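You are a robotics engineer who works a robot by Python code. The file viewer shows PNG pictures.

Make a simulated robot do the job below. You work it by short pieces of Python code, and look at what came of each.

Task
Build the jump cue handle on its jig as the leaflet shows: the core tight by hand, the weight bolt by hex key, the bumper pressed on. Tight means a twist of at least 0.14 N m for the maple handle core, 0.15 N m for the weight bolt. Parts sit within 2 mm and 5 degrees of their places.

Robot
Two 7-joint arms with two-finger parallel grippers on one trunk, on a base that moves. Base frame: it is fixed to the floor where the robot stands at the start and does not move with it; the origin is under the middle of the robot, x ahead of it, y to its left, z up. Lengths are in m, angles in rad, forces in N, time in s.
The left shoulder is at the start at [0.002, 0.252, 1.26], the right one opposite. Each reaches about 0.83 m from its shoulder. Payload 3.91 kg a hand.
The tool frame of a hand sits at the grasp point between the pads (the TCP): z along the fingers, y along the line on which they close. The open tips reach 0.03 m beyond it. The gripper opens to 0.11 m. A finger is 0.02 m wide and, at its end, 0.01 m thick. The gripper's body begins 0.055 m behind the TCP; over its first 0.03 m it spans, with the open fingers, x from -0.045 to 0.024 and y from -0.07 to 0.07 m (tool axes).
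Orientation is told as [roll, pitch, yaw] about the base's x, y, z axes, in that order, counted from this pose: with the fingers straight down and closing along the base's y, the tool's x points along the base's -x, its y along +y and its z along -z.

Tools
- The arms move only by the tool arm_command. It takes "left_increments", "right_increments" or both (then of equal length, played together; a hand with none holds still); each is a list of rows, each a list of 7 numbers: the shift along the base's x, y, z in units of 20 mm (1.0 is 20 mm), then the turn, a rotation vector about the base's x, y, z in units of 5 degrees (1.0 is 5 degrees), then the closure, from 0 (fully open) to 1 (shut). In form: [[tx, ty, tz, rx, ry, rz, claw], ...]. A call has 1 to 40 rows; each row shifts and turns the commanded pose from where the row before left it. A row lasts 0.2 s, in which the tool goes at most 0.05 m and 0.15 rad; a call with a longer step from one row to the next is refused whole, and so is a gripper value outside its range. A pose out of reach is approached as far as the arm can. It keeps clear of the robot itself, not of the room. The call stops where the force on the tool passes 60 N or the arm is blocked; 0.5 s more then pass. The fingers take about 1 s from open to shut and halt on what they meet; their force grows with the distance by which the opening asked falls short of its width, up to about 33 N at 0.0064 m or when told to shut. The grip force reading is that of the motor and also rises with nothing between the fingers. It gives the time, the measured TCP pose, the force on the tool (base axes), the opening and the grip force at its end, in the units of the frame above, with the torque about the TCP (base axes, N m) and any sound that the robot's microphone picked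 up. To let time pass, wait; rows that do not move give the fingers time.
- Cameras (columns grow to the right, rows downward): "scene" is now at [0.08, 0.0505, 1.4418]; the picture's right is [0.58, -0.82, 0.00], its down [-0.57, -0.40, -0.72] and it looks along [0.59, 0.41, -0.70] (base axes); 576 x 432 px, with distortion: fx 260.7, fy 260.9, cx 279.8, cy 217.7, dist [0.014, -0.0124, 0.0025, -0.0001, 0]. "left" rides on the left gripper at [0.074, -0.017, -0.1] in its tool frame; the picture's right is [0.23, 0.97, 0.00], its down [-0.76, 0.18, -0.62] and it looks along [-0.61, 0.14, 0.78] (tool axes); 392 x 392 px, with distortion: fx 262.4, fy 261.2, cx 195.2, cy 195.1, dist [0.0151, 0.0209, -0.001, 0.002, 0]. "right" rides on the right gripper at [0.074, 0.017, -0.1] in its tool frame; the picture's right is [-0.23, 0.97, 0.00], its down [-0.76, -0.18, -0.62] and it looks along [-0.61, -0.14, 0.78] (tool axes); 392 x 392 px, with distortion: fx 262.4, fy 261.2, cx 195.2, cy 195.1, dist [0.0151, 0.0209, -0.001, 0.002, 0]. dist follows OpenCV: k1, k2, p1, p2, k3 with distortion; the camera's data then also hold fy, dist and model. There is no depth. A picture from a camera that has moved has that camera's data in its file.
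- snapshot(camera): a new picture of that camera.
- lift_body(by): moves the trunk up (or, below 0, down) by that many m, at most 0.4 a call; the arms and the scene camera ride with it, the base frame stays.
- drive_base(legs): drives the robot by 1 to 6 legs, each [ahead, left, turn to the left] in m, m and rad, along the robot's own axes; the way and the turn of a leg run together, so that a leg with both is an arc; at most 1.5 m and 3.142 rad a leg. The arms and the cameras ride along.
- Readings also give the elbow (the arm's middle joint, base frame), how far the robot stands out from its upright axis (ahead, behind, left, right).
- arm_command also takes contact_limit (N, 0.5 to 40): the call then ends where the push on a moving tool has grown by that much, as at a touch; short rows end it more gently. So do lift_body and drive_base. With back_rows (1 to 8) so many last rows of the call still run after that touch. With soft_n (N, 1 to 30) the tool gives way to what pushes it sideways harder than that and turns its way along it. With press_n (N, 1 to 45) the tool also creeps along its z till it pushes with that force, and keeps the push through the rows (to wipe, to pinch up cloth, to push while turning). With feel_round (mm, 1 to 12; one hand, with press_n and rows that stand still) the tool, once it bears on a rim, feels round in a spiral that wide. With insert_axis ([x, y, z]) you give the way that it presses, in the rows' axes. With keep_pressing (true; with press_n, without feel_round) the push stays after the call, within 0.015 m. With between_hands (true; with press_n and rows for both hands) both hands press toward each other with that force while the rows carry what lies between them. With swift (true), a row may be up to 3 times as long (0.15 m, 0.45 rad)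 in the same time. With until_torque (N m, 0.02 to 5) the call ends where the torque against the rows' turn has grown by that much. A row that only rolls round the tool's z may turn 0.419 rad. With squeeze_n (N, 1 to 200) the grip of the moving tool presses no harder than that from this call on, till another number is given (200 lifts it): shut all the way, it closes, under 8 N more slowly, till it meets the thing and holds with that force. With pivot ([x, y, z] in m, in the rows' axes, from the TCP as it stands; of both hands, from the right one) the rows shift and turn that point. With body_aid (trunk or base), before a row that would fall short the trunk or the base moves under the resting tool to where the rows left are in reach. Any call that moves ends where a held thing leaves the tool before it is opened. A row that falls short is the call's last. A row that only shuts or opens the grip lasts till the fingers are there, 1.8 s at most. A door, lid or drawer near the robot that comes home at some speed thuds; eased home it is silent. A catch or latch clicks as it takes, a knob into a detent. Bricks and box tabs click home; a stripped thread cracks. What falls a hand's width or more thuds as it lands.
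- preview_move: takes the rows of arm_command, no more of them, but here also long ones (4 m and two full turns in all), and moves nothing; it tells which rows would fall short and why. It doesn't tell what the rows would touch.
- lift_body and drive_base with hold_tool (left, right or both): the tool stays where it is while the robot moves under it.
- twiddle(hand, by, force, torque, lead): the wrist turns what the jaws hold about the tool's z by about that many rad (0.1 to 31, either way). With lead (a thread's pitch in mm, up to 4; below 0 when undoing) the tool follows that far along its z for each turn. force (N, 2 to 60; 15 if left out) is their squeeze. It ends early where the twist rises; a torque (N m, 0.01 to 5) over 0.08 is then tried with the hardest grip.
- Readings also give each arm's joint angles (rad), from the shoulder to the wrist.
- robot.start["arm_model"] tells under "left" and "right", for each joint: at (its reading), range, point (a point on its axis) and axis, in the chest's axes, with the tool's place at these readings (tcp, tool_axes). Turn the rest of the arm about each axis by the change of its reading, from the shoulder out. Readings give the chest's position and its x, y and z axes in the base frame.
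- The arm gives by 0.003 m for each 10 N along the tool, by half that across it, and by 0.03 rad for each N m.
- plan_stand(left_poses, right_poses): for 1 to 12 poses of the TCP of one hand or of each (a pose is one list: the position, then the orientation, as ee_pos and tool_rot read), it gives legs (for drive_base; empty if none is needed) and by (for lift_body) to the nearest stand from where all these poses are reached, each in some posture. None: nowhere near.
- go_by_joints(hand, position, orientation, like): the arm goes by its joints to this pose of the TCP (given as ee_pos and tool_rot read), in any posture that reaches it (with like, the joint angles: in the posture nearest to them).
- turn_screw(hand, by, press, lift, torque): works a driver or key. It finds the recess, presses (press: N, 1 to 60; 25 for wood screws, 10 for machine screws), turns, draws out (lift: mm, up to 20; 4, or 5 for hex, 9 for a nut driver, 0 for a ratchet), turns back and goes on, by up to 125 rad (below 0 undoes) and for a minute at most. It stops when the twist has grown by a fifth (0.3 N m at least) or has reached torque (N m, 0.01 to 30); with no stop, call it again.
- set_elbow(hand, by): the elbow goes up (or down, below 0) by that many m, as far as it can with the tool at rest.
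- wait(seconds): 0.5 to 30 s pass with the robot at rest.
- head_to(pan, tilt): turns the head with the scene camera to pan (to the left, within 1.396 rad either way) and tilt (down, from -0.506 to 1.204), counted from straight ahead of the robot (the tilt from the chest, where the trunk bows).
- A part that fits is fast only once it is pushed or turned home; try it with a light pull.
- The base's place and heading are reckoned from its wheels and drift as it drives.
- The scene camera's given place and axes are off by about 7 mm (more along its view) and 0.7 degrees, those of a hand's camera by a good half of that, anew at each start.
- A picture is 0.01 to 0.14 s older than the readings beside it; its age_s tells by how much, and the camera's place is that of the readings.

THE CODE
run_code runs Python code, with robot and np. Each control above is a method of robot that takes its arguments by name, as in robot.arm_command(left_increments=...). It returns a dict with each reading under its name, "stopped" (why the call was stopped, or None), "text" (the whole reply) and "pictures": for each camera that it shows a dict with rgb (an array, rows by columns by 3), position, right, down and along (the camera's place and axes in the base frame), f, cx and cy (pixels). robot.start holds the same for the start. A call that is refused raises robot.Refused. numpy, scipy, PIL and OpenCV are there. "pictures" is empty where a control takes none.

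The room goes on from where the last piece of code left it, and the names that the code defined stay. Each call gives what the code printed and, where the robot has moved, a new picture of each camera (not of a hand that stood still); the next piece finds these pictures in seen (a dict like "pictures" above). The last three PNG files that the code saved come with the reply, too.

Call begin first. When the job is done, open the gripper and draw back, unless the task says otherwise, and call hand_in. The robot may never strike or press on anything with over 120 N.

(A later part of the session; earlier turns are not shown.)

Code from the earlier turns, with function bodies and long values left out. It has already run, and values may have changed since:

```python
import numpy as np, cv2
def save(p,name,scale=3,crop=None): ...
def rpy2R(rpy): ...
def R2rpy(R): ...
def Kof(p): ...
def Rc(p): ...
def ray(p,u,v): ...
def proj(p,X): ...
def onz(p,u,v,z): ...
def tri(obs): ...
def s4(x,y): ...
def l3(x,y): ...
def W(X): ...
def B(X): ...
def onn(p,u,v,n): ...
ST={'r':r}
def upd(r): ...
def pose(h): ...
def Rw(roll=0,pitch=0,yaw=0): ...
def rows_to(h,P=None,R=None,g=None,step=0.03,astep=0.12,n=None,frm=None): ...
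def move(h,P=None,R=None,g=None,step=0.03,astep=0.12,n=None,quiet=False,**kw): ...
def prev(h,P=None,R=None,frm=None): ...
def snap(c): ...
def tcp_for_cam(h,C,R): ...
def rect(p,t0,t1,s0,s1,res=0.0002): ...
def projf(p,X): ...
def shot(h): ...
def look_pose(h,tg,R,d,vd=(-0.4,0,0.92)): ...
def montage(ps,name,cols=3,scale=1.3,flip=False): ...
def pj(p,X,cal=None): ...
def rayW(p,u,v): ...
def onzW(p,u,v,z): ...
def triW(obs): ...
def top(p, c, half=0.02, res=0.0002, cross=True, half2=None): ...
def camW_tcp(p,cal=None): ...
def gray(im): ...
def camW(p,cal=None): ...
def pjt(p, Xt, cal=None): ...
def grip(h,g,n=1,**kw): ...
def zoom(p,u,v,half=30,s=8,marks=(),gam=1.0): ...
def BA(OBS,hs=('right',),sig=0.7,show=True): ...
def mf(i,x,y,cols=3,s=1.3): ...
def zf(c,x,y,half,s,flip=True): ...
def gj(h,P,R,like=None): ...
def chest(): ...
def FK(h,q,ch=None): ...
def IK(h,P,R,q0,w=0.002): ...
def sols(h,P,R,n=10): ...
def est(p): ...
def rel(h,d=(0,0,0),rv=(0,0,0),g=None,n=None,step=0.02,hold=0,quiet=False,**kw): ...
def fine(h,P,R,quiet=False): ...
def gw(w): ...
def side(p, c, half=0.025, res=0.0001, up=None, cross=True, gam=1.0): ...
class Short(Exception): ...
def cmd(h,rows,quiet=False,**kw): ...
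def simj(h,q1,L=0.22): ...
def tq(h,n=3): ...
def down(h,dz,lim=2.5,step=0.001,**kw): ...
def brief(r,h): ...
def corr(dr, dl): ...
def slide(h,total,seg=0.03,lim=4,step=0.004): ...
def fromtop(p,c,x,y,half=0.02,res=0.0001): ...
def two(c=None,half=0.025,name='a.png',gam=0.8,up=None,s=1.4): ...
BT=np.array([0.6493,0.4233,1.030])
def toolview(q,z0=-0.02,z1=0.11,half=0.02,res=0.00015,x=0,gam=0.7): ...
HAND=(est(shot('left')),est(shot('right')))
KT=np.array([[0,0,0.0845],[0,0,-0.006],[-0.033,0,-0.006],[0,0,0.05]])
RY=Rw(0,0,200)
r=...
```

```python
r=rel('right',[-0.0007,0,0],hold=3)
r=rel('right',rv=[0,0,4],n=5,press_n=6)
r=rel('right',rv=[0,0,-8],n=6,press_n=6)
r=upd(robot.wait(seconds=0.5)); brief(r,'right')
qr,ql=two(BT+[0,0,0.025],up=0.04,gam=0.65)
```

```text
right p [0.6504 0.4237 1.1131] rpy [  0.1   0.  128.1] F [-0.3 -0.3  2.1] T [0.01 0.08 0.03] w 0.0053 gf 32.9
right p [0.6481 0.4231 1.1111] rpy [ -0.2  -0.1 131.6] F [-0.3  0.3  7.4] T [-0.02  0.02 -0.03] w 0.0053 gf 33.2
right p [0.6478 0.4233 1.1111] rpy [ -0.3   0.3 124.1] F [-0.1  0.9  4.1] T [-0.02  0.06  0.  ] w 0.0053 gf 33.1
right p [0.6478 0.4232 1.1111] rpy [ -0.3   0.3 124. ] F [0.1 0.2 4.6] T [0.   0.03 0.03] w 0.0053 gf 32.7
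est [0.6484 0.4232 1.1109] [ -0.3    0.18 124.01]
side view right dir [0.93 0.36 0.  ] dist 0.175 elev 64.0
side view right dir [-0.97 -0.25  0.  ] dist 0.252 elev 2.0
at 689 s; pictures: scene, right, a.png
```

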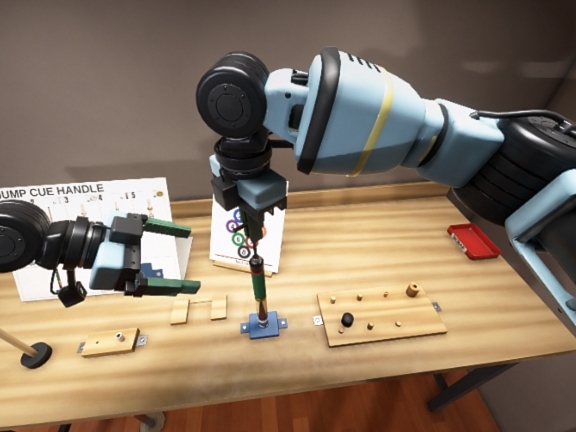

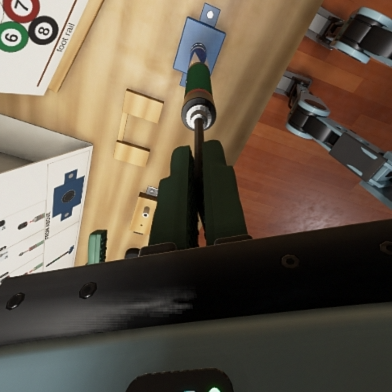

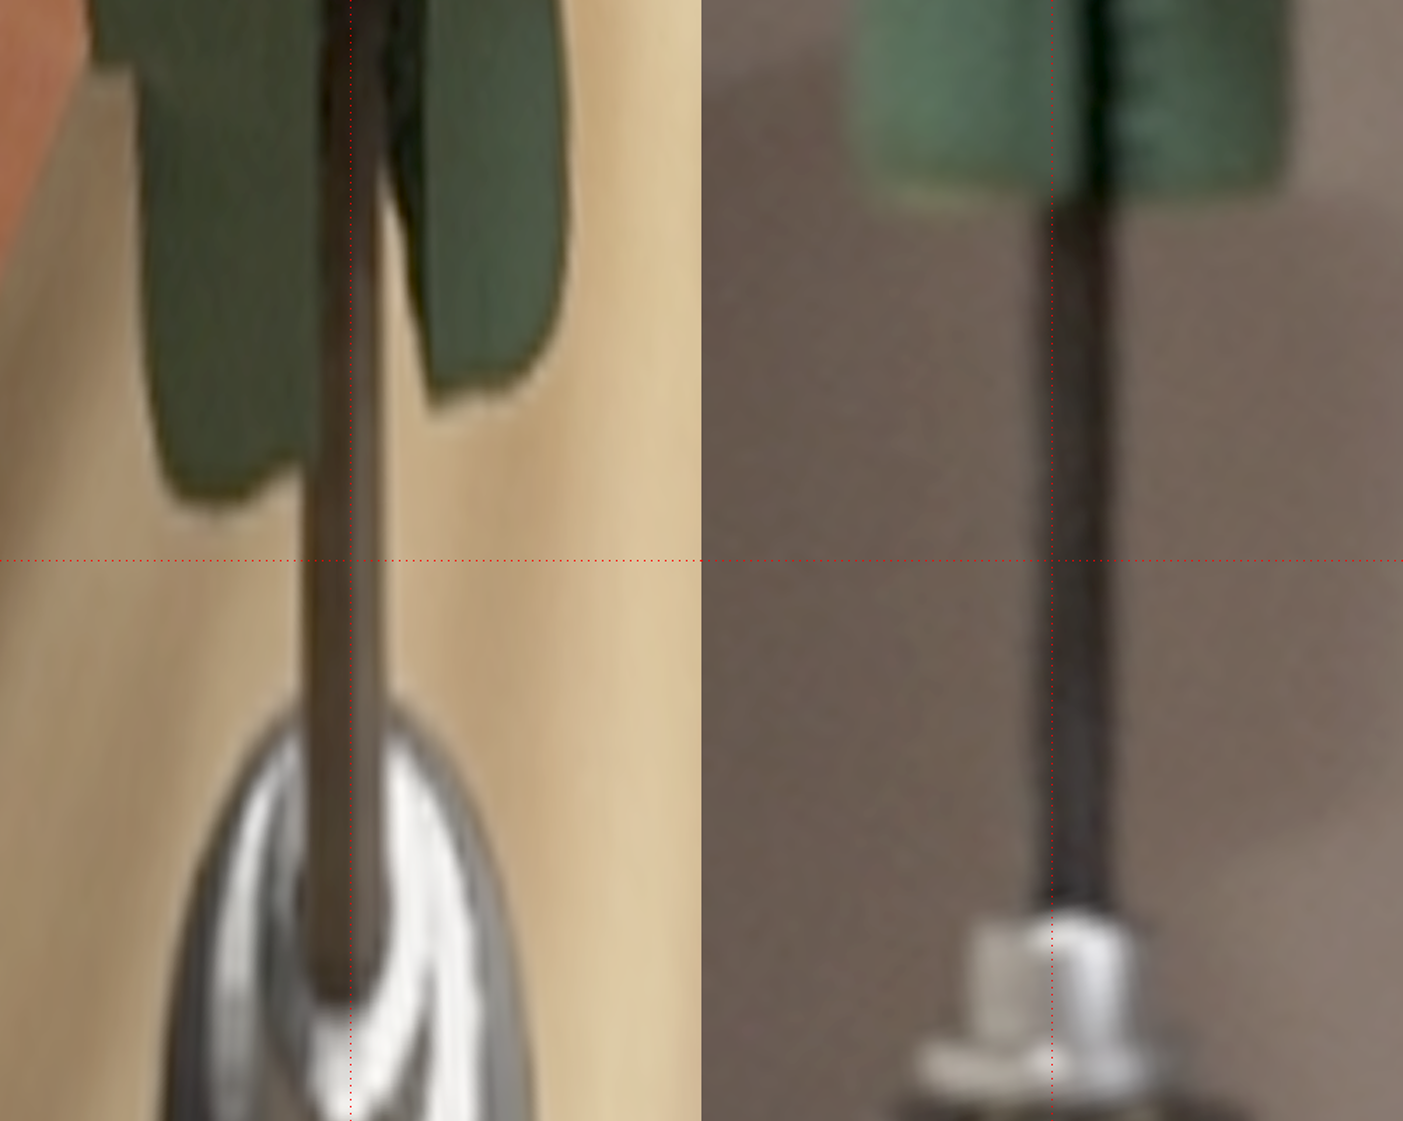

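```python
def turnkey(maxdeg=330,chunk=60,lim=0.09):
    done=0
    while done<maxdeg:
        room=np.degrees(2.85-ST['r']['right_joint angles'][6])
        d=min(chunk,room,maxdeg-done)
        if d<5: break
        r=rel('right',rv=[0,0,-d],n=max(2,int(d/6)),press_n=4,until_torque=lim,quiet=True); brief(r,'right')
        if r['stopped']: return r
        done+=d
        F=W(r['right_force']); T=W(r['right_ft_torque']); Fl=np.array([-T[1],T[0]])/0.085
        if np.linalg.norm(Fl)>1.2: rel('right',[Fl[0]*0.0003,Fl[1]*0.0003,0],quiet=True)
    return None
r=turnkey(); print(ST['r']['right_joint angles'])
qr,ql=two(BT+[0,0,0.0],up=0.02,gam=0.65)
```

```text
right p [0.6478 0.4233 1.1109] rpy [ 0.   0.1 63.8] F [-1.2  0.3  5.3] T [ 0.    0.   -0.02] w 0.0053 gf 32.9
right p [0.6479 0.4234 1.1107] rpy [0.1 0.2 4.1] F [-1.7  0.1  3.5] T [-0.02  0.18  0.03] w 0.0053 gf 32.7
right p [0.6482 0.4249 1.1099] rpy [  0.4   0.2 -56. ] F [-0.6 -0.4  3. ] T [0.01 0.01 0.  ] w 0.0053 gf 32.8
right p [0.6487 0.4246 1.1098] rpy [  0.2   0.5 -83.3] F [0.5 0.9 3.9] T [ 0.09 -0.02  0.01] w 0.0053 gf 33.0
[1.932, 0.188, -1.358, 1.573, 1.618, -1.784, 2.847]
est [0.6483 0.424  1.1101] [  0.22   0.48 -83.28]
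side view right dir [-1.    0.07  0.  ] dist 0.198 elev 67.0
side view right dir [-0.97 -0.25  0.  ] dist 0.255 elev 8.0
at 698 s; pictures: scene, right, a.png
```

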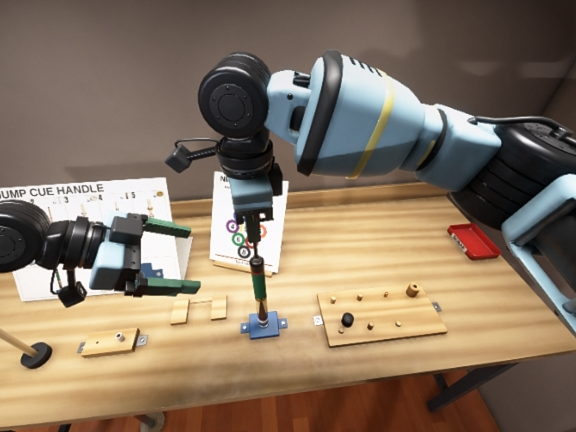

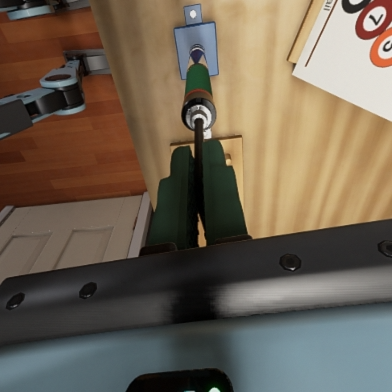

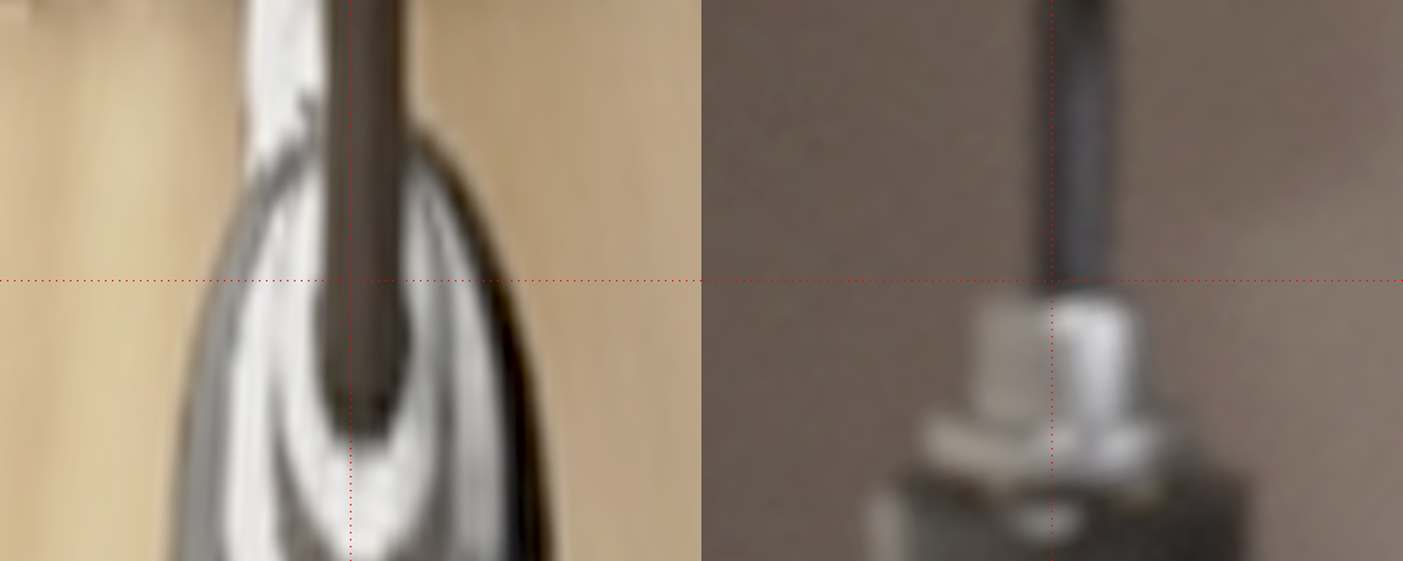

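```python
def reseat():
    z0=est(shot('right'))[0][2]
    rel('right',rv=[0,0,3],quiet=True)
    r=rel('right',[0,0,0.0075],step=0.002,contact_limit=8,quiet=True); assert not r['stopped']
    rel('right',rv=[0,0,300],n=25,hold=2,quiet=True)
    r=down('right',0.0075,lim=3,step=0.0008)
    for i in range(8):
        z=est(shot('right'))[0][2]; print('  depth left',round((z-z0)*1000,1),'mm')
        if z-z0<0.0012: return True
        T=W(ST['r']['right_ft_torque']); Fl=np.array([-T[1],T[0]])/0.085
        if np.linalg.norm(Fl)>0.9: rel('right',[Fl[0]*0.0003,Fl[1]*0.0003,0],quiet=True)
        r=rel('right',rv=[0,0,-10],n=6,press_n=5,until_torque=0.09,quiet=True); brief(r,'right')
    return False
ok=reseat(); print(ok)
if ok: r=turnkey(); print(ST['r']['right_joint angles'])
qr,ql=two(BT+[0,0,0.0],up=0.02,gam=0.65)
```

```text
right p [0.6488 0.4251 1.1093] rpy [   0.2    0.2 -140.4] F [0.4 0.  0.6] T [ 0.04 -0.04  0.01] w 0.0053 gf 32.8
    stopped in row 10 (right hand): the force on the tool changed by as much as was asked
  depth left -0.3 mm
True
right p [0.6492 0.4239 1.111 ] rpy [ -0.2   0.1 159.8] F [1.  0.3 2. ] T [ 0.01 -0.07  0.02] w 0.0053 gf 32.4
right p [0.6486 0.4238 1.1108] rpy [-0.2  0.  99.5] F [ 0.4 -0.6  4.8] T [ 0.04 -0.04 -0.02] w 0.0053 gf 32.7
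right p [0.6488 0.4239 1.1106] rpy [ 0.2  0.1 39.2] F [ 0.3 -0.   4.7] T [ 0.01 -0.01 -0.06] w 0.0053 gf 32.8
right p [0.6481 0.4243 1.1096] rpy [ -0.1   0.1 -20.6] F [-0.5  0.7  4.4] T [ 0.04 -0.01  0.01] w 0.0053 gf 32.9
right p [0.6481 0.4243 1.1094] rpy [ -0.1   0.1 -80.6] F [0.4 1.9 3.1] T [ 0.11 -0.05  0.04] w 0.0053 gf 33.0
[1.963, 0.19, -1.407, 1.567, 1.649, -1.747, 2.798]
est [0.6487 0.424  1.1094] [ -0.02   0.18 -80.68]
side view right dir [-1.    0.03  0.  ] dist 0.197 elev 67.0
side view right dir [-0.97 -0.25  0.  ] dist 0.254 elev 8.0
at 721 s; pictures: scene, a.png
```

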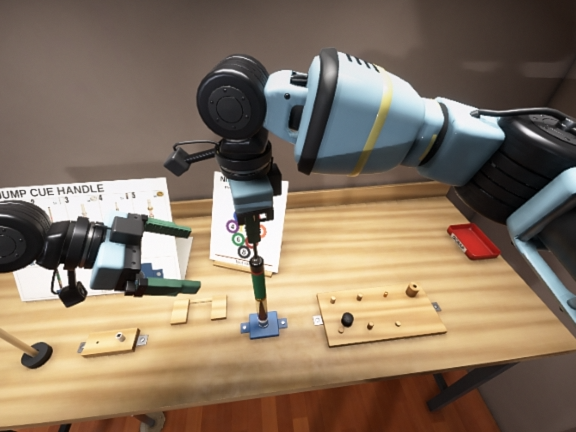

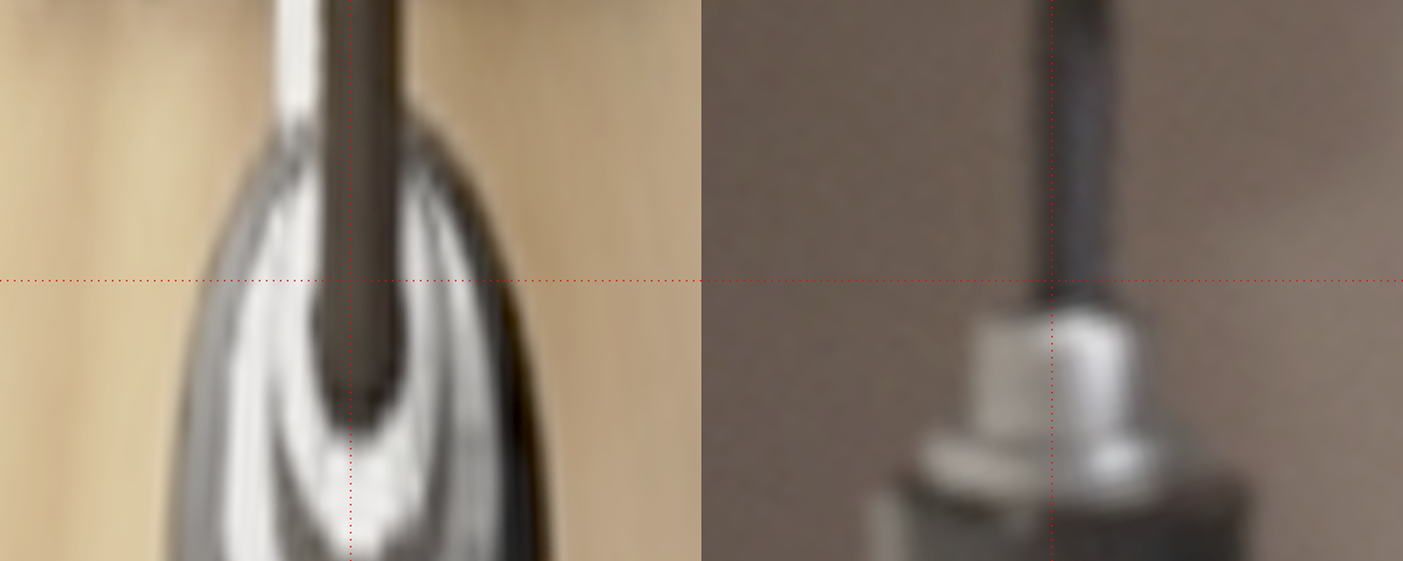

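```python
for k in range(2):
    ok=reseat(); print(ok)
    if not ok: break
    r=turnkey(); print(ST['r']['right_joint angles'])
    if r is not None: break
print(tq('right'))
qr,ql=two(BT+[0,0,0.0],up=0.02,gam=0.65)
```

```text
depth left -0.9 mm
True
right p [0.6483 0.4228 1.1079] rpy [  0.    0.5 162.7] F [ 1.  -0.1  3.1] T [-0.03 -0.12  0.  ] w 0.0053 gf 32.5
right p [0.6482 0.4232 1.1094] rpy [ -0.3   0.1 102.9] F [ 0.8 -0.7  4.9] T [0.02 0.   0.06] w 0.0053 gf 33.4
right p [0.6478 0.4241 1.1075] rpy [-0.3 -0.  42.5] F [ 1.2 -1.   3.4] T [ 0.   -0.09  0.04] w 0.0053 gf 32.8
right p [0.6482 0.4243 1.1073] rpy [  0.1  -0.1 -17.6] F [0.1 0.5 3.1] T [-0.06 -0.01  0.03] w 0.0053 gf 32.9
right p [0.6483 0.4242 1.1071] rpy [  0.2   0.1 -77.3] F [-0.1  1.4  2.8] T [0.04 0.   0.04] w 0.0053 gf 33.3
right p [0.6485 0.4234 1.1077] rpy [  0.    0.2 -83.5] F [0.1 1.5 3.7] T [ 0.04 -0.06  0.01] w 0.0053 gf 33.1
[1.915, 0.183, -1.347, 1.567, 1.604, -1.796, 2.85]
right p [0.648  0.4234 1.109 ] rpy [   0.1    0.2 -140.5] F [0.1 0.2 0.1] T [ 0.03 -0.01 -0.02] w 0.0053 gf 32.7
    stopped in row 10 (right hand): the force on the tool changed by as much as was asked
  depth left 1.2 mm
right p [0.6478 0.4229 1.109 ] rpy [  -0.1    0.4 -150.5] F [0.6 1.6 4. ] T [ 0.04 -0.01  0.07] w 0.0053 gf 33.1
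  depth left 0.9 mm
True
right p [0.648  0.4231 1.1088] rpy [  0.    0.1 149.5] F [0.6 0.4 4.8] T [-0.    0.04  0.08] w 0.0053 gf 33.0
right p [0.6496 0.4223 1.1084] rpy [ -0.2  -0.1 117.3] F [-0.2  0.5 -0.3] T [0.05 0.04 0.  ] w 0.0054 gf 32.9
    stopped in row 6 (right hand): the torque grew by the amount asked; the commanded pose is now the measured one
right p [0.6496 0.4223 1.1084] rpy [ -0.2  -0.1 117.3] F [-0.2  0.5 -0.3] T [0.05 0.04 0.  ] w 0.0054 gf 32.9
    stopped in row 6 (right hand): the torque grew by the amount asked; the commanded pose is now the measured one
[1.958, 0.192, -1.398, 1.571, 1.641, -1.754, -0.656]
[-0.0374 -0.0145  0.02  ]
est [0.6491 0.423  1.1073] [ -0.17  -0.04 117.37]
side view right dir [0.96 0.27 0.  ] dist 0.195 elev 67.0
side view right dir [-0.97 -0.25  0.  ] dist 0.254 elev 8.0
at 763 s; pictures: scene, right, a.png
```

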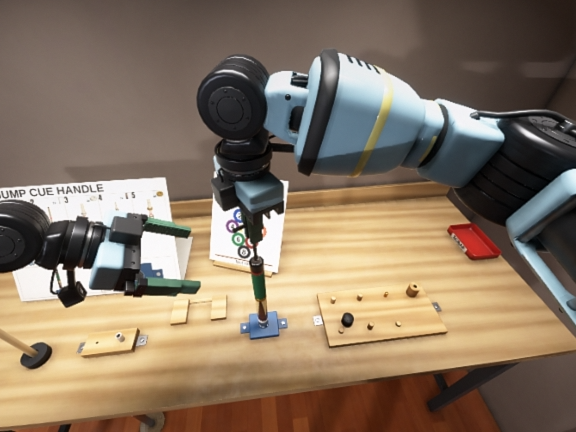

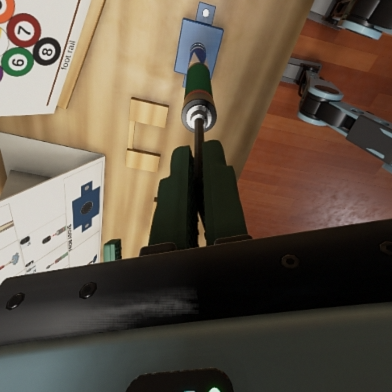

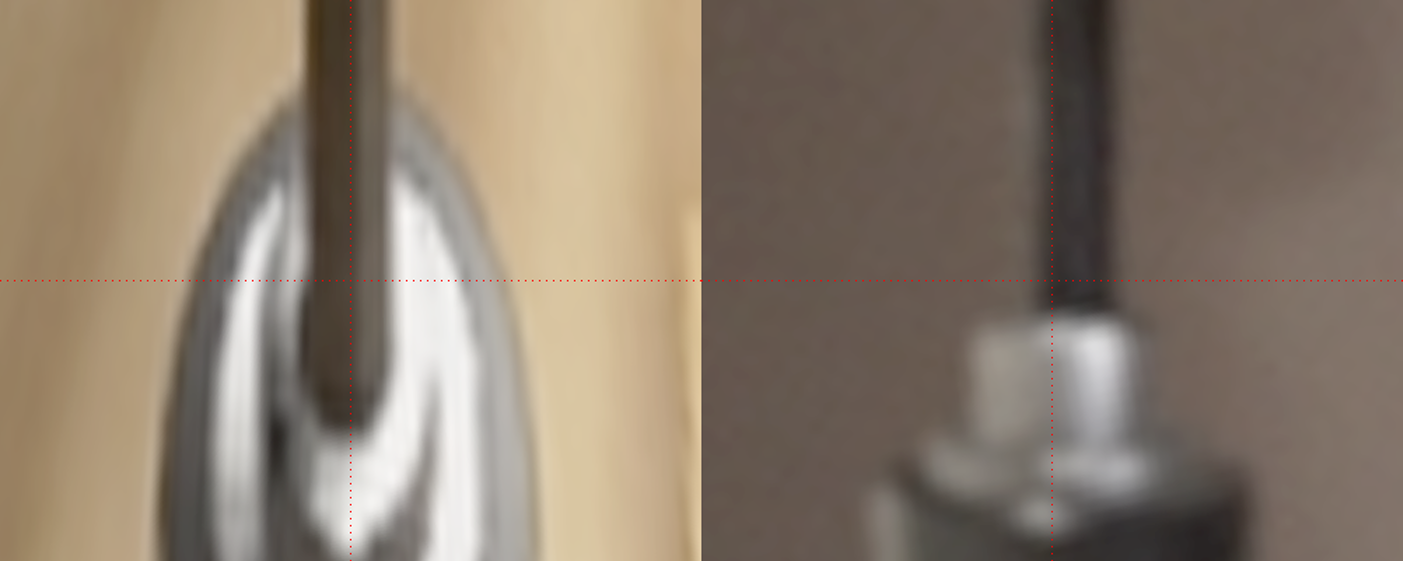

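```python
r=rel('right',n=4,press_n=4,quiet=True)
for i in range(20):
    r=rel('right',rv=[0,0,-3],n=2,hold=1,quiet=True); t=tq('right',2)
    print(np.degrees(R2rpy(pose('right')[1])).round(1),pose('right')[0],t.round(3),W(ST['r']['right_force']).round(1),ST['r']['right_width'])
    if t[2]>0.21 or 'sound' in r['text'] or 'crack' in r['text']: print(r['text'][-200:]); break
qr,ql=two(BT+[0,0,0.0],up=0.02,gam=0.65)
```

```text
[ -0.4   0.1 114.4] [0.6495 0.4224 1.1084] [-0.014  0.021  0.05 ] [ 0.4 -1.5  3.8] 0.0054
[ -0.5   0.  111.4] [0.6494 0.4223 1.1084] [-0.037  0.014  0.07 ] [-0.4 -1.1  3.9] 0.0054
[ -0.3  -0.2 108.3] [0.6497 0.4223 1.1084] [-0.032  0.001  0.06 ] [0.5 0.9 4.1] 0.0054
[ -0.4  -0.1 105.7] [0.6494 0.4223 1.1084] [-0.009  0.019  0.05 ] [-0.5  0.1  4. ] 0.0054
[ -0.2  -0.2 102.4] [0.6497 0.4222 1.1084] [-0.023  0.009  0.085] [-0.4 -0.4  3.2] 0.0054
[-0.4 -0.2 99.8] [0.6494 0.4223 1.1084] [-0.027 -0.001  0.08 ] [-0.4 -0.   3.8] 0.0054
[-0.2 -0.1 96.6] [0.6496 0.4223 1.1084] [-0.025  0.02   0.09 ] [-0.2 -0.3  3.8] 0.0054
[-0.3  0.1 93.7] [0.6493 0.4224 1.1084] [-0.036  0.019  0.09 ] [ 0.2 -0.2  3.4] 0.0054
[-0.3 -0.2 90.6] [0.6495 0.4223 1.1084] [-0.012 -0.017  0.09 ] [ 0.6 -0.   4.3] 0.0054
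[ 0.  -0.2 87.5] [0.65   0.4222 1.1084] [-0.042 -0.027  0.09 ] [-1.2 -0.5  3.2] 0.0054
[-0.1 -0.2 84.6] [0.6495 0.4222 1.1083] [-0.052  0.003  0.12 ] [ 0.4 -1.1  3.5] 0.0054
[-0.2 -0.1 81.5] [0.6494 0.4222 1.1083] [-0.029 -0.064  0.07 ] [-0.8 -0.   4.8] 0.0054
[ 0.1 -0.2 78.7] [0.6498 0.4223 1.1083] [-0.04  -0.065  0.095] [ 0.1 -0.6  4.9] 0.0054
[-0.2 -0.1 75.6] [0.6492 0.4223 1.1083] [-0.047 -0.068  0.085] [ 0.3 -0.7  4.9] 0.0054
[-0.3 -0.2 72.5] [0.6494 0.4223 1.1083] [-0.061 -0.036  0.13 ] [ 0.1 -0.6  4.6] 0.0054
[-0.2 -0.2 69.4] [0.6494 0.4223 1.1083] [-0.05  -0.019  0.09 ] [ 0.3 -0.3  3.8] 0.0054
[-0.1 -0.2 66.5] [0.6493 0.4224 1.1083] [-0.05  -0.062  0.125] [-0.4 -0.9  4.5] 0.0054
[-0.1 -0.2 63.6] [0.6493 0.4224 1.1083] [-0.034 -0.062  0.085] [ 0.2 -0.5  4.5] 0.0054
[ 0.  -0.2 60.4] [0.6495 0.4223 1.1083] [ 0.004 -0.06   0.135] [-0.1 -0.4  3.4] 0.0054
[ 0.1 -0.1 57.4] [0.6498 0.4222 1.1083] [-0.02  -0.067  0.125] [-1.4 -0.3  3.5] 0.0054
est [0.6493 0.4235 1.1077] [ 0.16 -0.09 57.38]
side view right dir [ 0.72 -0.69  0.  ] dist 0.195 elev 67.0
side view right dir [-0.97 -0.25  0.  ] dist 0.255 elev 8.0
at 798 s; pictures: scene, right, a.png
```

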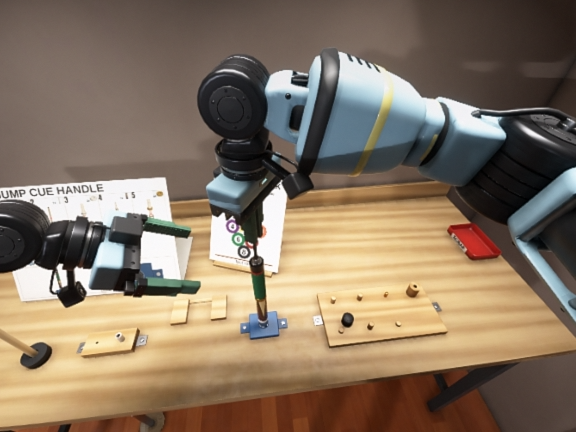

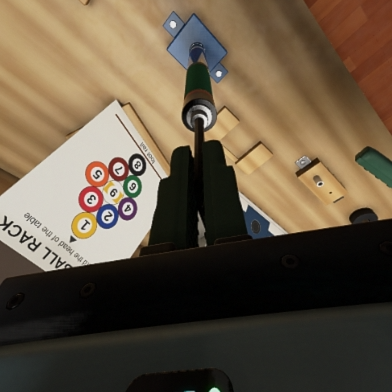

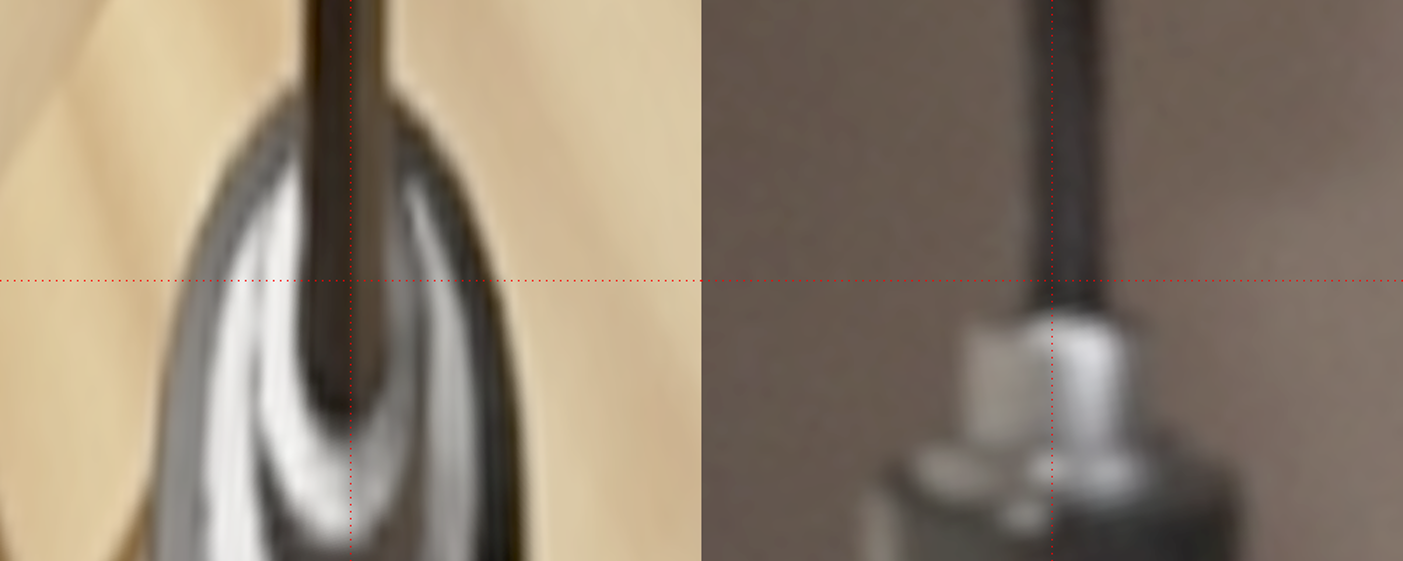

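```python
hist=[]
for i in range(16):
    if ST['r']['right_joint angles'][6]>2.75: break
    r=rel('right',rv=[0,0,-8],n=3,hold=1,quiet=True); t=tq('right',4); hist.append(t[2])
    print(np.degrees(R2rpy(pose('right')[1])).round(1),t.round(3),W(ST['r']['right_force']).round(1),ST['r']['right_width'])
    if 'sound' in r['text'] or 'crack' in r['text']: print(r['text'][-200:]); break
    if np.mean(hist[-2:])>0.205: break
qr,ql=two(BT+[0,0,0.0],up=0.02,gam=0.65)
```

```text
[ 0.1 -0.1 49.5] [-0.028 -0.075  0.118] [-1.6  0.4  4.8] 0.0054
[-0.2 -0.3 41.5] [-0.032 -0.028  0.112] [-1.5  0.7  4.6] 0.0055
[-0.2 -0.1 33.5] [-0.009 -0.053  0.122] [-1.2  0.5  2.6] 0.0055
[-0.2 -0.1 25.4] [-0.026 -0.041  0.15 ] [-1.   0.1  3.4] 0.0056
[-0.3  0.  17.6] [-0.09 -0.07  0.21] [-1.5  0.1  3. ] 0.006
[-0.4 -0.2  9.5] [-0.187 -0.043  0.235] [-0.8  0.1  2.5] 0.0063
est [0.6488 0.4223 1.1083] [-0.4  -0.28  9.48]
side view right dir [-0.03 -1.    0.  ] dist 0.196 elev 66.0
side view right dir [-0.97 -0.25  0.  ] dist 0.255 elev 8.0
at 816 s; pictures: scene, right, a.png
```

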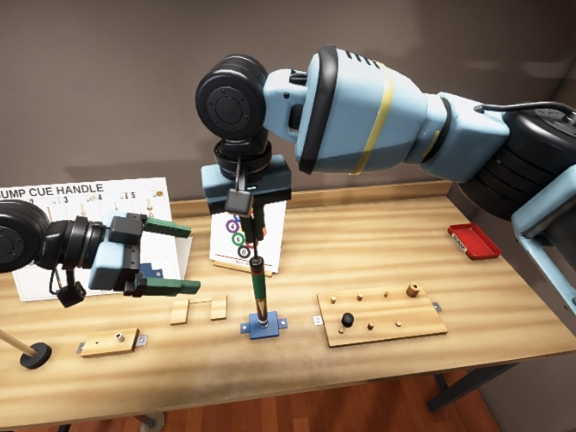

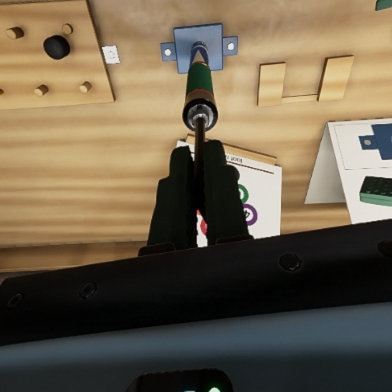

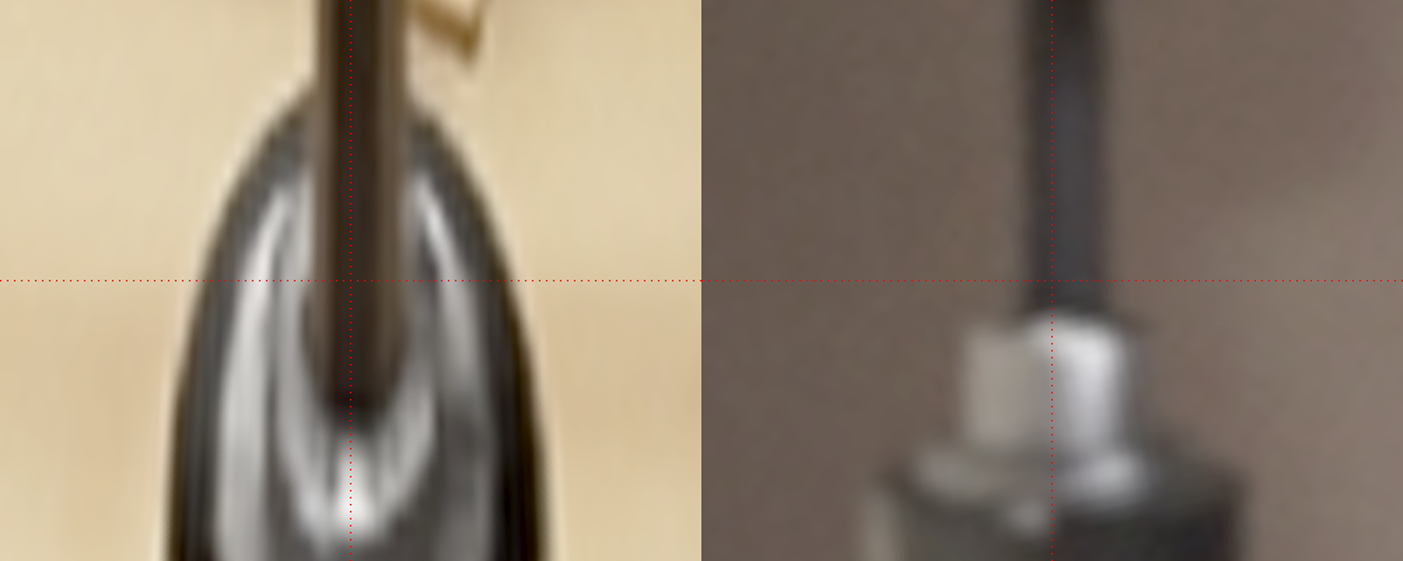

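```python
def ft(n=4):
    R_=[upd(robot.wait(seconds=0.5)) for _ in range(n)]
    return np.mean([W(r['right_force']) for r in R_],0),np.mean([W(r['right_ft_torque']) for r in R_],0)
F,T=ft(); print(F.round(1),T.round(3))
for i in range(3):
    rv=np.array([T[0],T[1],0])*3.0
    rel('right',np.array([F[0],F[1],0])*0.0002,rv,n=2,hold=1,quiet=True,pivot=[0,0,-0.08])
    F,T=ft(); print(np.degrees(R2rpy(pose('right')[1])).round(1),F.round(1),T.round(3),ST['r']['right_width'])
```

```text
[-0.8  0.1  3.2] [-0.171  0.013  0.22 ]
[-0.7  0.1  9.7] [-1.2 -0.9  2.8] [-0.067 -0.074  0.192] 0.0057
[-0.7  0.1  9.2] [-0.2 -0.3  3. ] [-0.037 -0.026  0.135] 0.0056
[-0.7  0.1  9.2] [-0.3  0.1  3.2] [ 0.023 -0.059  0.143] 0.0056
at 826 s; pictures: scene
```

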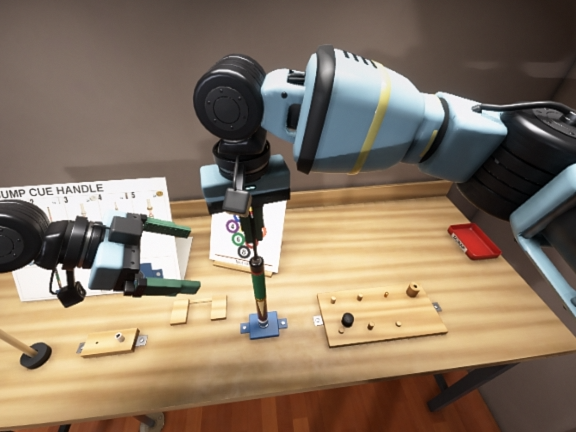

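```python
for i in range(10):
    if ST['r']['right_joint angles'][6]>2.75: break
    r=rel('right',rv=[0,0,-6],n=3,hold=1,quiet=True); F,T=ft(3)
    print('turn',np.degrees(R2rpy(pose('right')[1])).round(1),F.round(1),T.round(3),ST['r']['right_width'])
    if 'sound' in r['text'] or 'crack' in r['text']: print(r['text'][-200:]); break
    for j in range(3):
        if np.linalg.norm(T[:2])<0.065: break
        rel('right',np.array([F[0],F[1],0])*0.0002,np.array([T[0],T[1],0])*3.0,n=2,hold=1,quiet=True,pivot=[0,0,-0.08]); F,T=ft(3)
        print('   ease',np.degrees(R2rpy(pose('right')[1])).round(1),F.round(1),T.round(3),ST['r']['right_width'])
    if T[2]>0.205: break
qr,ql=two(BT+[0,0,0.025],up=0.04,gam=0.65)
```

```text
turn [-1.1 -0.2  3.3] [-0.4 -1.7  2.8] [-0.13   0.034  0.183] 0.0061
   ease [-1.1 -0.4  3.3] [-0.7 -0.9  3.5] [-0.052  0.012  0.19 ] 0.0059
turn [-1.3  0.1 -2.7] [0.4 0.4 5.3] [-0.068 -0.088  0.187] 0.006
   ease [-1.3 -0.2 -2.8] [ 0.5 -0.2  3.4] [ 0.01  -0.011  0.187] 0.0059
turn [-1.5 -0.3 -8.9] [ 0.2 -0.6  3.8] [-0.126 -0.003  0.18 ] 0.0063
   ease [-1.8 -0.3 -8.8] [-0.3 -0.7  3.6] [-0.027  0.071  0.163] 0.0065
   ease [-1.6 -0.4 -8.8] [ 0.3 -0.7  5.4] [-0.035 -0.008  0.157] 0.0061
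turn [ -2.1  -0.1 -14.7] [-0.2 -0.5  3.5] [-0.057 -0.     0.173] 0.0066
turn [ -2.3  -0.3 -20.9] [ 0.1 -1.   3.4] [-0.156  0.03   0.19 ] 0.0068
   ease [ -2.5  -0.3 -20.6] [-0.2 -0.4  3.8] [-0.061 -0.02   0.18 ] 0.0067
turn [ -2.6  -0.3 -26.9] [-0.8 -0.4  3.3] [-0.184 -0.006  0.18 ] 0.0072
   ease [ -2.8  -0.3 -26.7] [-0.4 -0.7  3.3] [-0.1    0.019  0.167] 0.007
   ease [ -3.1  -0.5 -26.8] [-0.1 -0.7  3.1] [-0.014 -0.027  0.16 ] 0.007
turn [ -3.3  -0.8 -32.7] [ 0.4 -1.6  3.1] [-0.177  0.012  0.207] 0.0075
   ease [ -3.8  -0.9 -32.9] [-2.1 -2.4  5.1] [-0.033 -0.002  0.247] 0.0075
est [0.6487 0.4258 1.1077] [ -3.74  -0.9  -32.91]
side view right dir [-0.76 -0.65  0.  ] dist 0.173 elev 61.0
side view right dir [-0.97 -0.25  0.  ] dist 0.254 elev 2.0
at 861 s; pictures: scene, right, a.png
```

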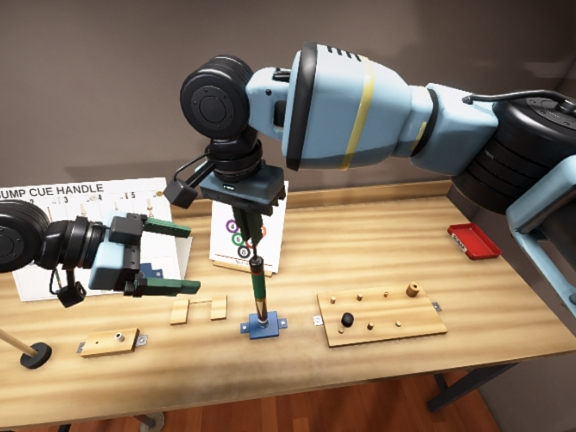

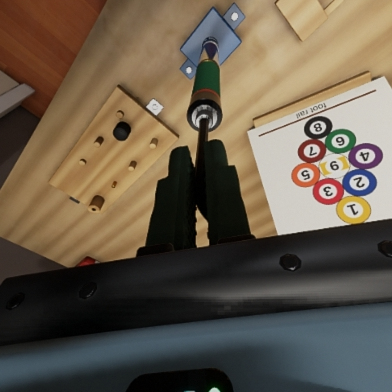

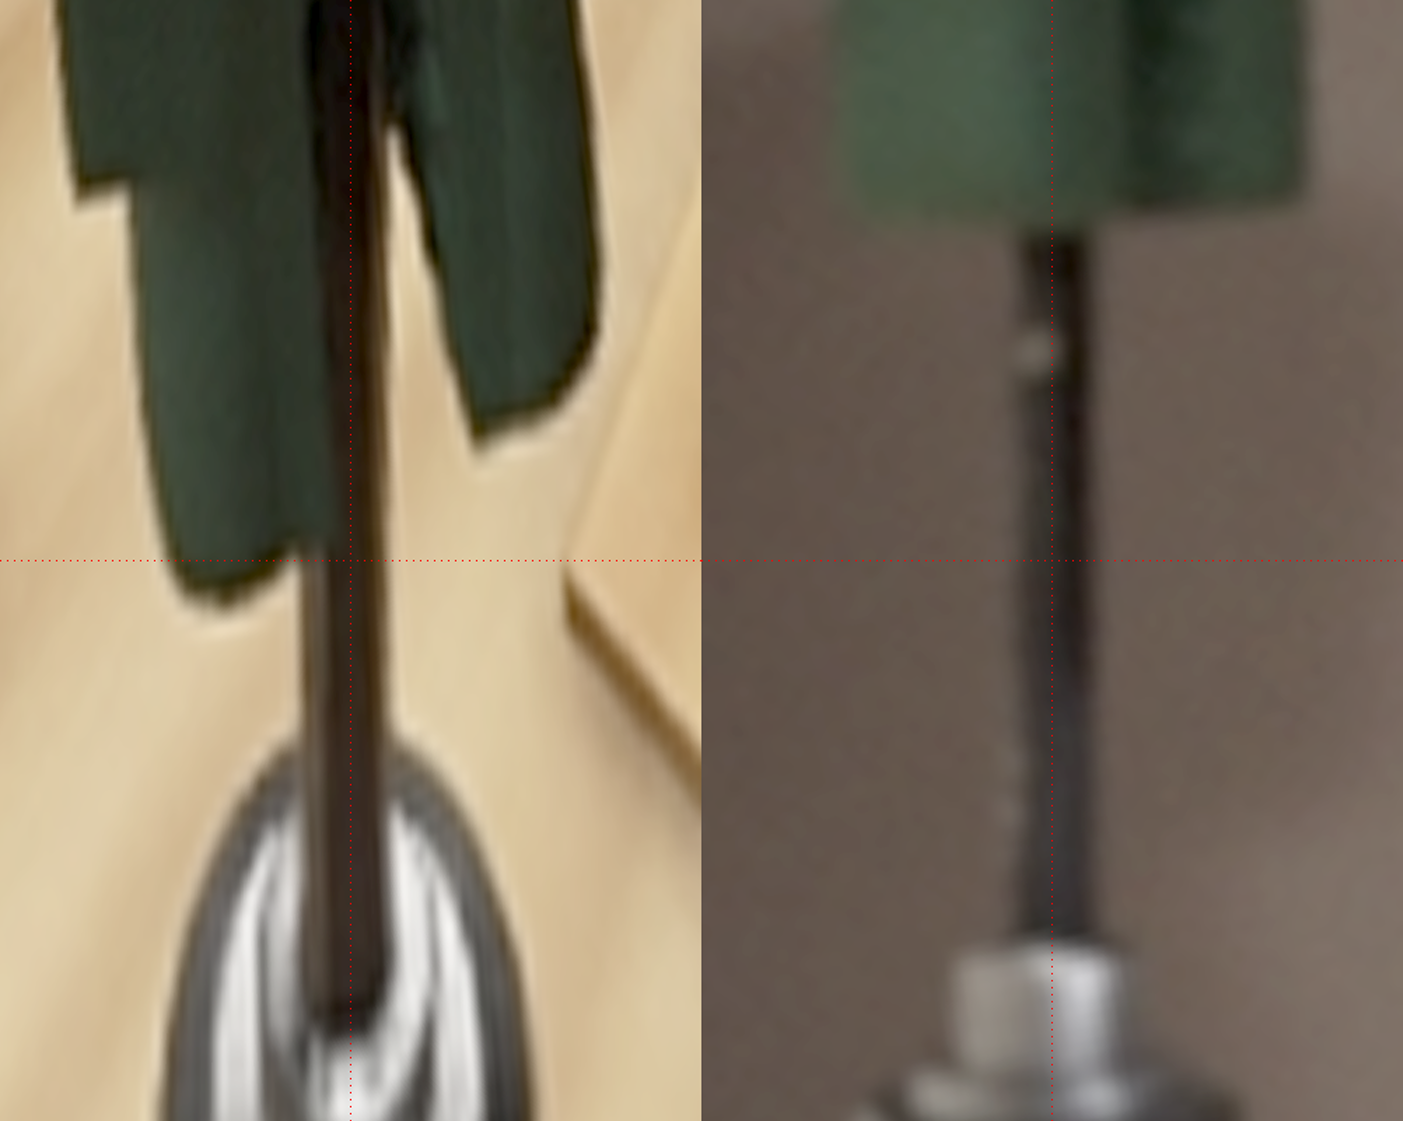

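```python
F,T=ft(6); print(F.round(1),T.round(3),ST['r']['right_width'])
for j in range(3):
    rel('right',np.array([F[0],F[1],0])*0.00012,n=2,hold=1,quiet=True); F,T=ft(6)
    print('   ease',np.degrees(R2rpy(pose('right')[1])).round(1),F.round(1),T.round(3),ST['r']['right_width'])
qr=shot('right'); save(zoom(qr,205,170,80,6,(),0.55),'a.png',1)
```

```text
[-2.4 -2.   5.5] [-0.04  -0.008  0.24 ] 0.0075
   ease [ -3.7  -0.9 -32.9] [-0.7 -1.3  5.3] [-0.048  0.039  0.225] 0.0075
   ease [ -3.8  -0.9 -32.9] [-0.5 -1.1  5.8] [-0.054  0.022  0.225] 0.0075
   ease [ -3.7  -0.9 -32.9] [-0.8 -0.8  5.5] [-0.067  0.027  0.223] 0.0075
at 875 s; pictures: scene, a.png
```

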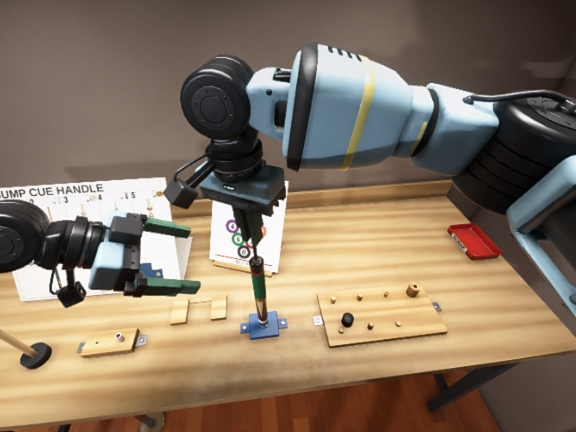

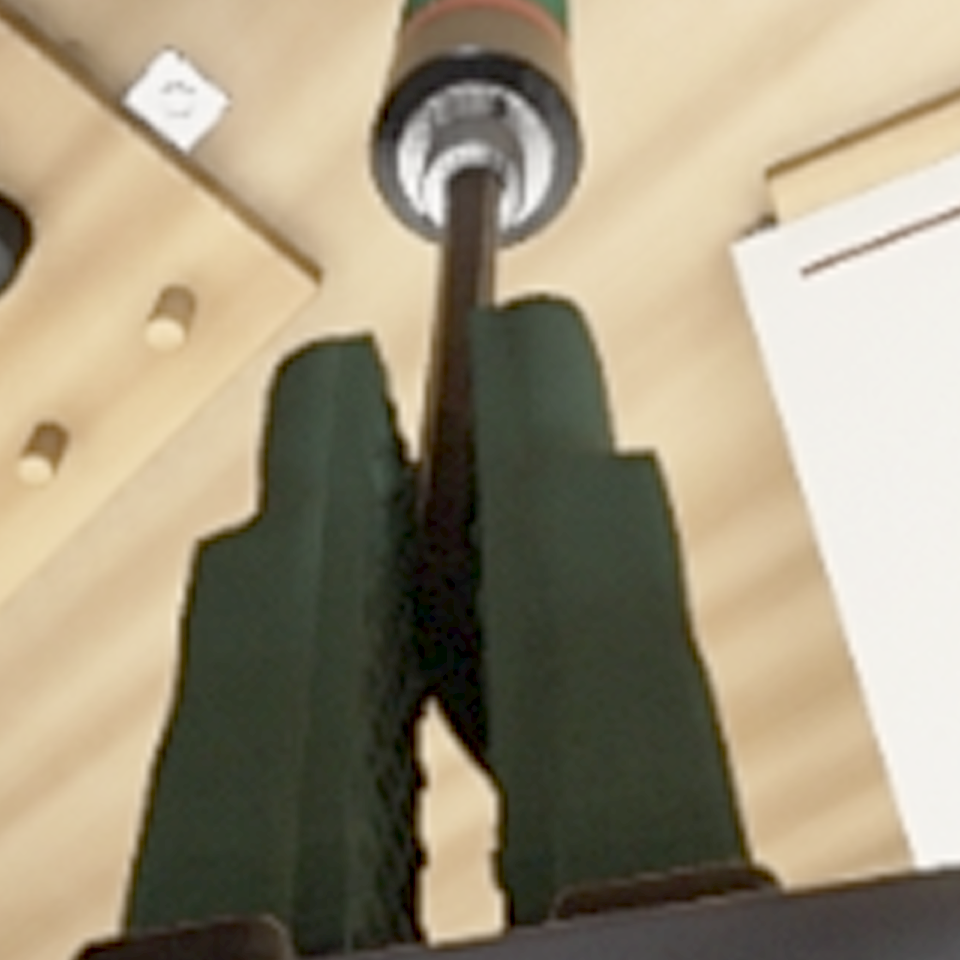

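```python
r=rel('right',rv=[0,0,-3],n=3,hold=1,quiet=True,pivot=[float(x) for x in B(np.array([0,-0.003,-0.08]))]); F,T=ft(6)
print('turn',np.degrees(R2rpy(pose('right')[1])).round(1),F.round(1),T.round(3),ST['r']['right_width'])
rel('right',np.array([F[0],F[1],0])*0.00012,np.array([T[0],T[1],0])*2.0,n=2,hold=1,quiet=True,pivot=[0,0,-0.08]); F,T=ft(6)
print('ease',np.degrees(R2rpy(pose('right')[1])).round(1),F.round(1),T.round(3),ST['r']['right_width'])
```

```text
turn [ -3.8  -1.  -35.4] [ 0.1 -0.3  5.2] [-0.085  0.001  0.288] 0.0077
ease [ -3.8  -1.  -35.4] [ 0.1 -0.2  2.9] [-0.088 -0.006  0.275] 0.0077
at 883 s; pictures: scene
```

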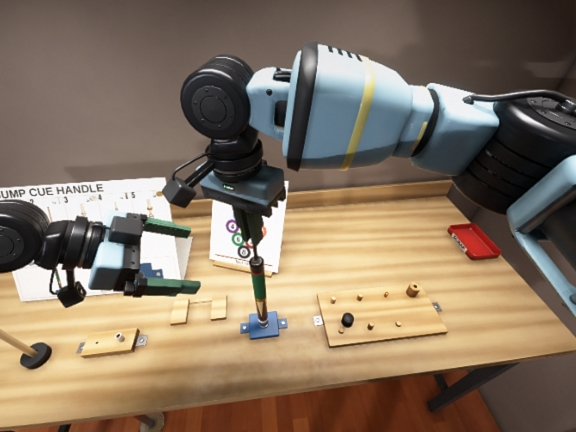

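```python
for i in range(14):
    back=3.0 if T[2]>0.08 else 1.5
    if T[2]<0.03: back=0
    rel('right',np.array([F[0],F[1],0])*0.00012,np.array([T[0]*3.5,T[1]*3.5,back]),n=2,hold=1,quiet=True,pivot=[0,0,-0.08]); F,T=ft(2)
    print(np.degrees(R2rpy(pose('right')[1])).round(1),F.round(1),T.round(3),ST['r']['right_width'])
    if T[2]<0.04 and np.linalg.norm(T[:2])<0.07: break
```

```text
[ -3.8  -1.1 -33.1] [0.7 0.1 3.2] [ 0.009 -0.121  0.125] 0.0077
[ -3.6  -1.7 -29.7] [-0.5 -0.2  3.5] [ 0.09  -0.103  0.155] 0.0069
[ -3.   -1.5 -27. ] [0.6 0.6 2.4] [ 0.116 -0.161  0.115] 0.0067
[ -2.5  -1.8 -24.2] [0.  0.1 5. ] [ 0.064 -0.072  0.135] 0.0065
[ -2.1  -2.2 -20.6] [ 1.7 -0.2  3. ] [ 0.168 -0.079  0.145] 0.0061
[ -1.5  -2.1 -17.9] [0.5 1.1 3. ] [0.174 0.01  0.12 ] 0.0058
[ -0.6  -2.2 -15.1] [1.5 1.1 2.5] [ 0.104 -0.092  0.11 ] 0.0057
[ -0.5  -2.2 -12.1] [0.3 0.8 2.8] [ 0.087 -0.011  0.02 ] 0.0056
[ -0.2  -2.4 -12.3] [2.  1.1 3.4] [ 0.114 -0.096  0.02 ] 0.0056
[  0.1  -2.4 -12.2] [0.4 1.9 2.8] [ 0.083 -0.036  0.045] 0.0056
[  0.4  -2.3 -10.7] [0.6 1.1 3.7] [ 0.086 -0.042  0.01 ] 0.0056
[  0.5  -2.5 -10.8] [0.1 0.6 3.2] [ 0.002 -0.022  0.03 ] 0.0056
at 904 s; pictures: scene, right
```

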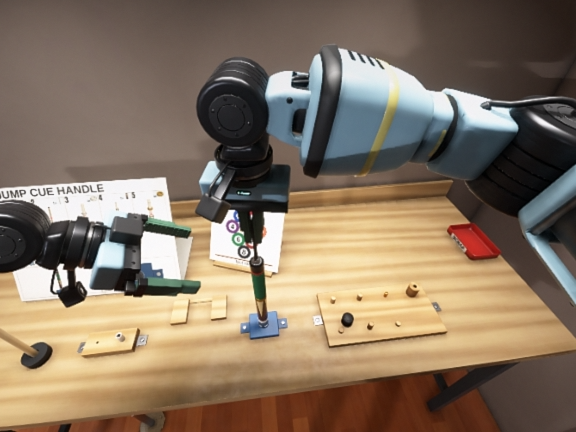

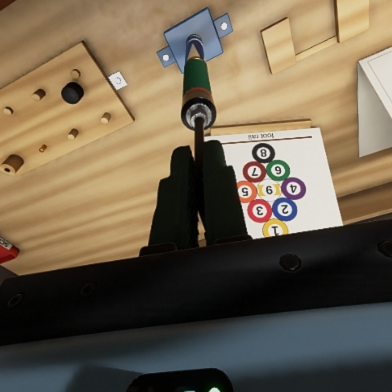

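```python
r=rel('right',[0,0,0.012],step=0.002,contact_limit=8)
assert not r['stopped']
r=rel('right',[0,0,0.015],step=0.005,quiet=True)
qb=shot('left')
(Pl0,Rl0),(Pr0,Rr0)=HAND
r=move('left',Pl0-0.07*Rl0[:,2],Rl0,g=gw(0.04))
r=move('right',[0.60,0.53,1.14],Rw(15,0,5),quiet=True)
r=move('right',Pr0,Rr0)
qr=shot('right'); ql=shot('left'); Pr,Rr_=est(qr)
montage([side(qb,BT+[0,0,-0.005],0.025,gam=0.7)],'c.png',1,1)
montage([toolview(qr,-0.04,0.10,res=0.00018)],'a.png',1,1)
cc=pj(ql,Pr+Rr_@[0,0,0.04])[0]
save(zoom(ql,*cc,70,6,pj(ql,Pr+KT@Rr_.T),0.7),'b.png',1)
```

```text
right p [0.6461 0.4227 1.118 ] rpy [  0.5  -2.3 -10.7] F [-0.   0.2  0.7] T [-0.01  0.01  0.02] w 0.0056 gf 32.9
left p [0.59   0.6931 1.0862] rpy [  0.7 -50.  -90.7] F [-0.6  0.2  0.8] T [-0.02 -0.   -0.02] w 0.062 gf 0.0
right p [0.5908 0.5912 1.0657] rpy [39.8 -0.5 -0.7] F [-0.1  1.3  0.9] T [-0.04 -0.01 -0.02] w 0.0056 gf 33.0
side view right dir [-0.97 -0.25  0.  ] dist 0.257 elev 9.0
at 911 s; pictures: scene, right, left, c.png, a.png, b.png
```

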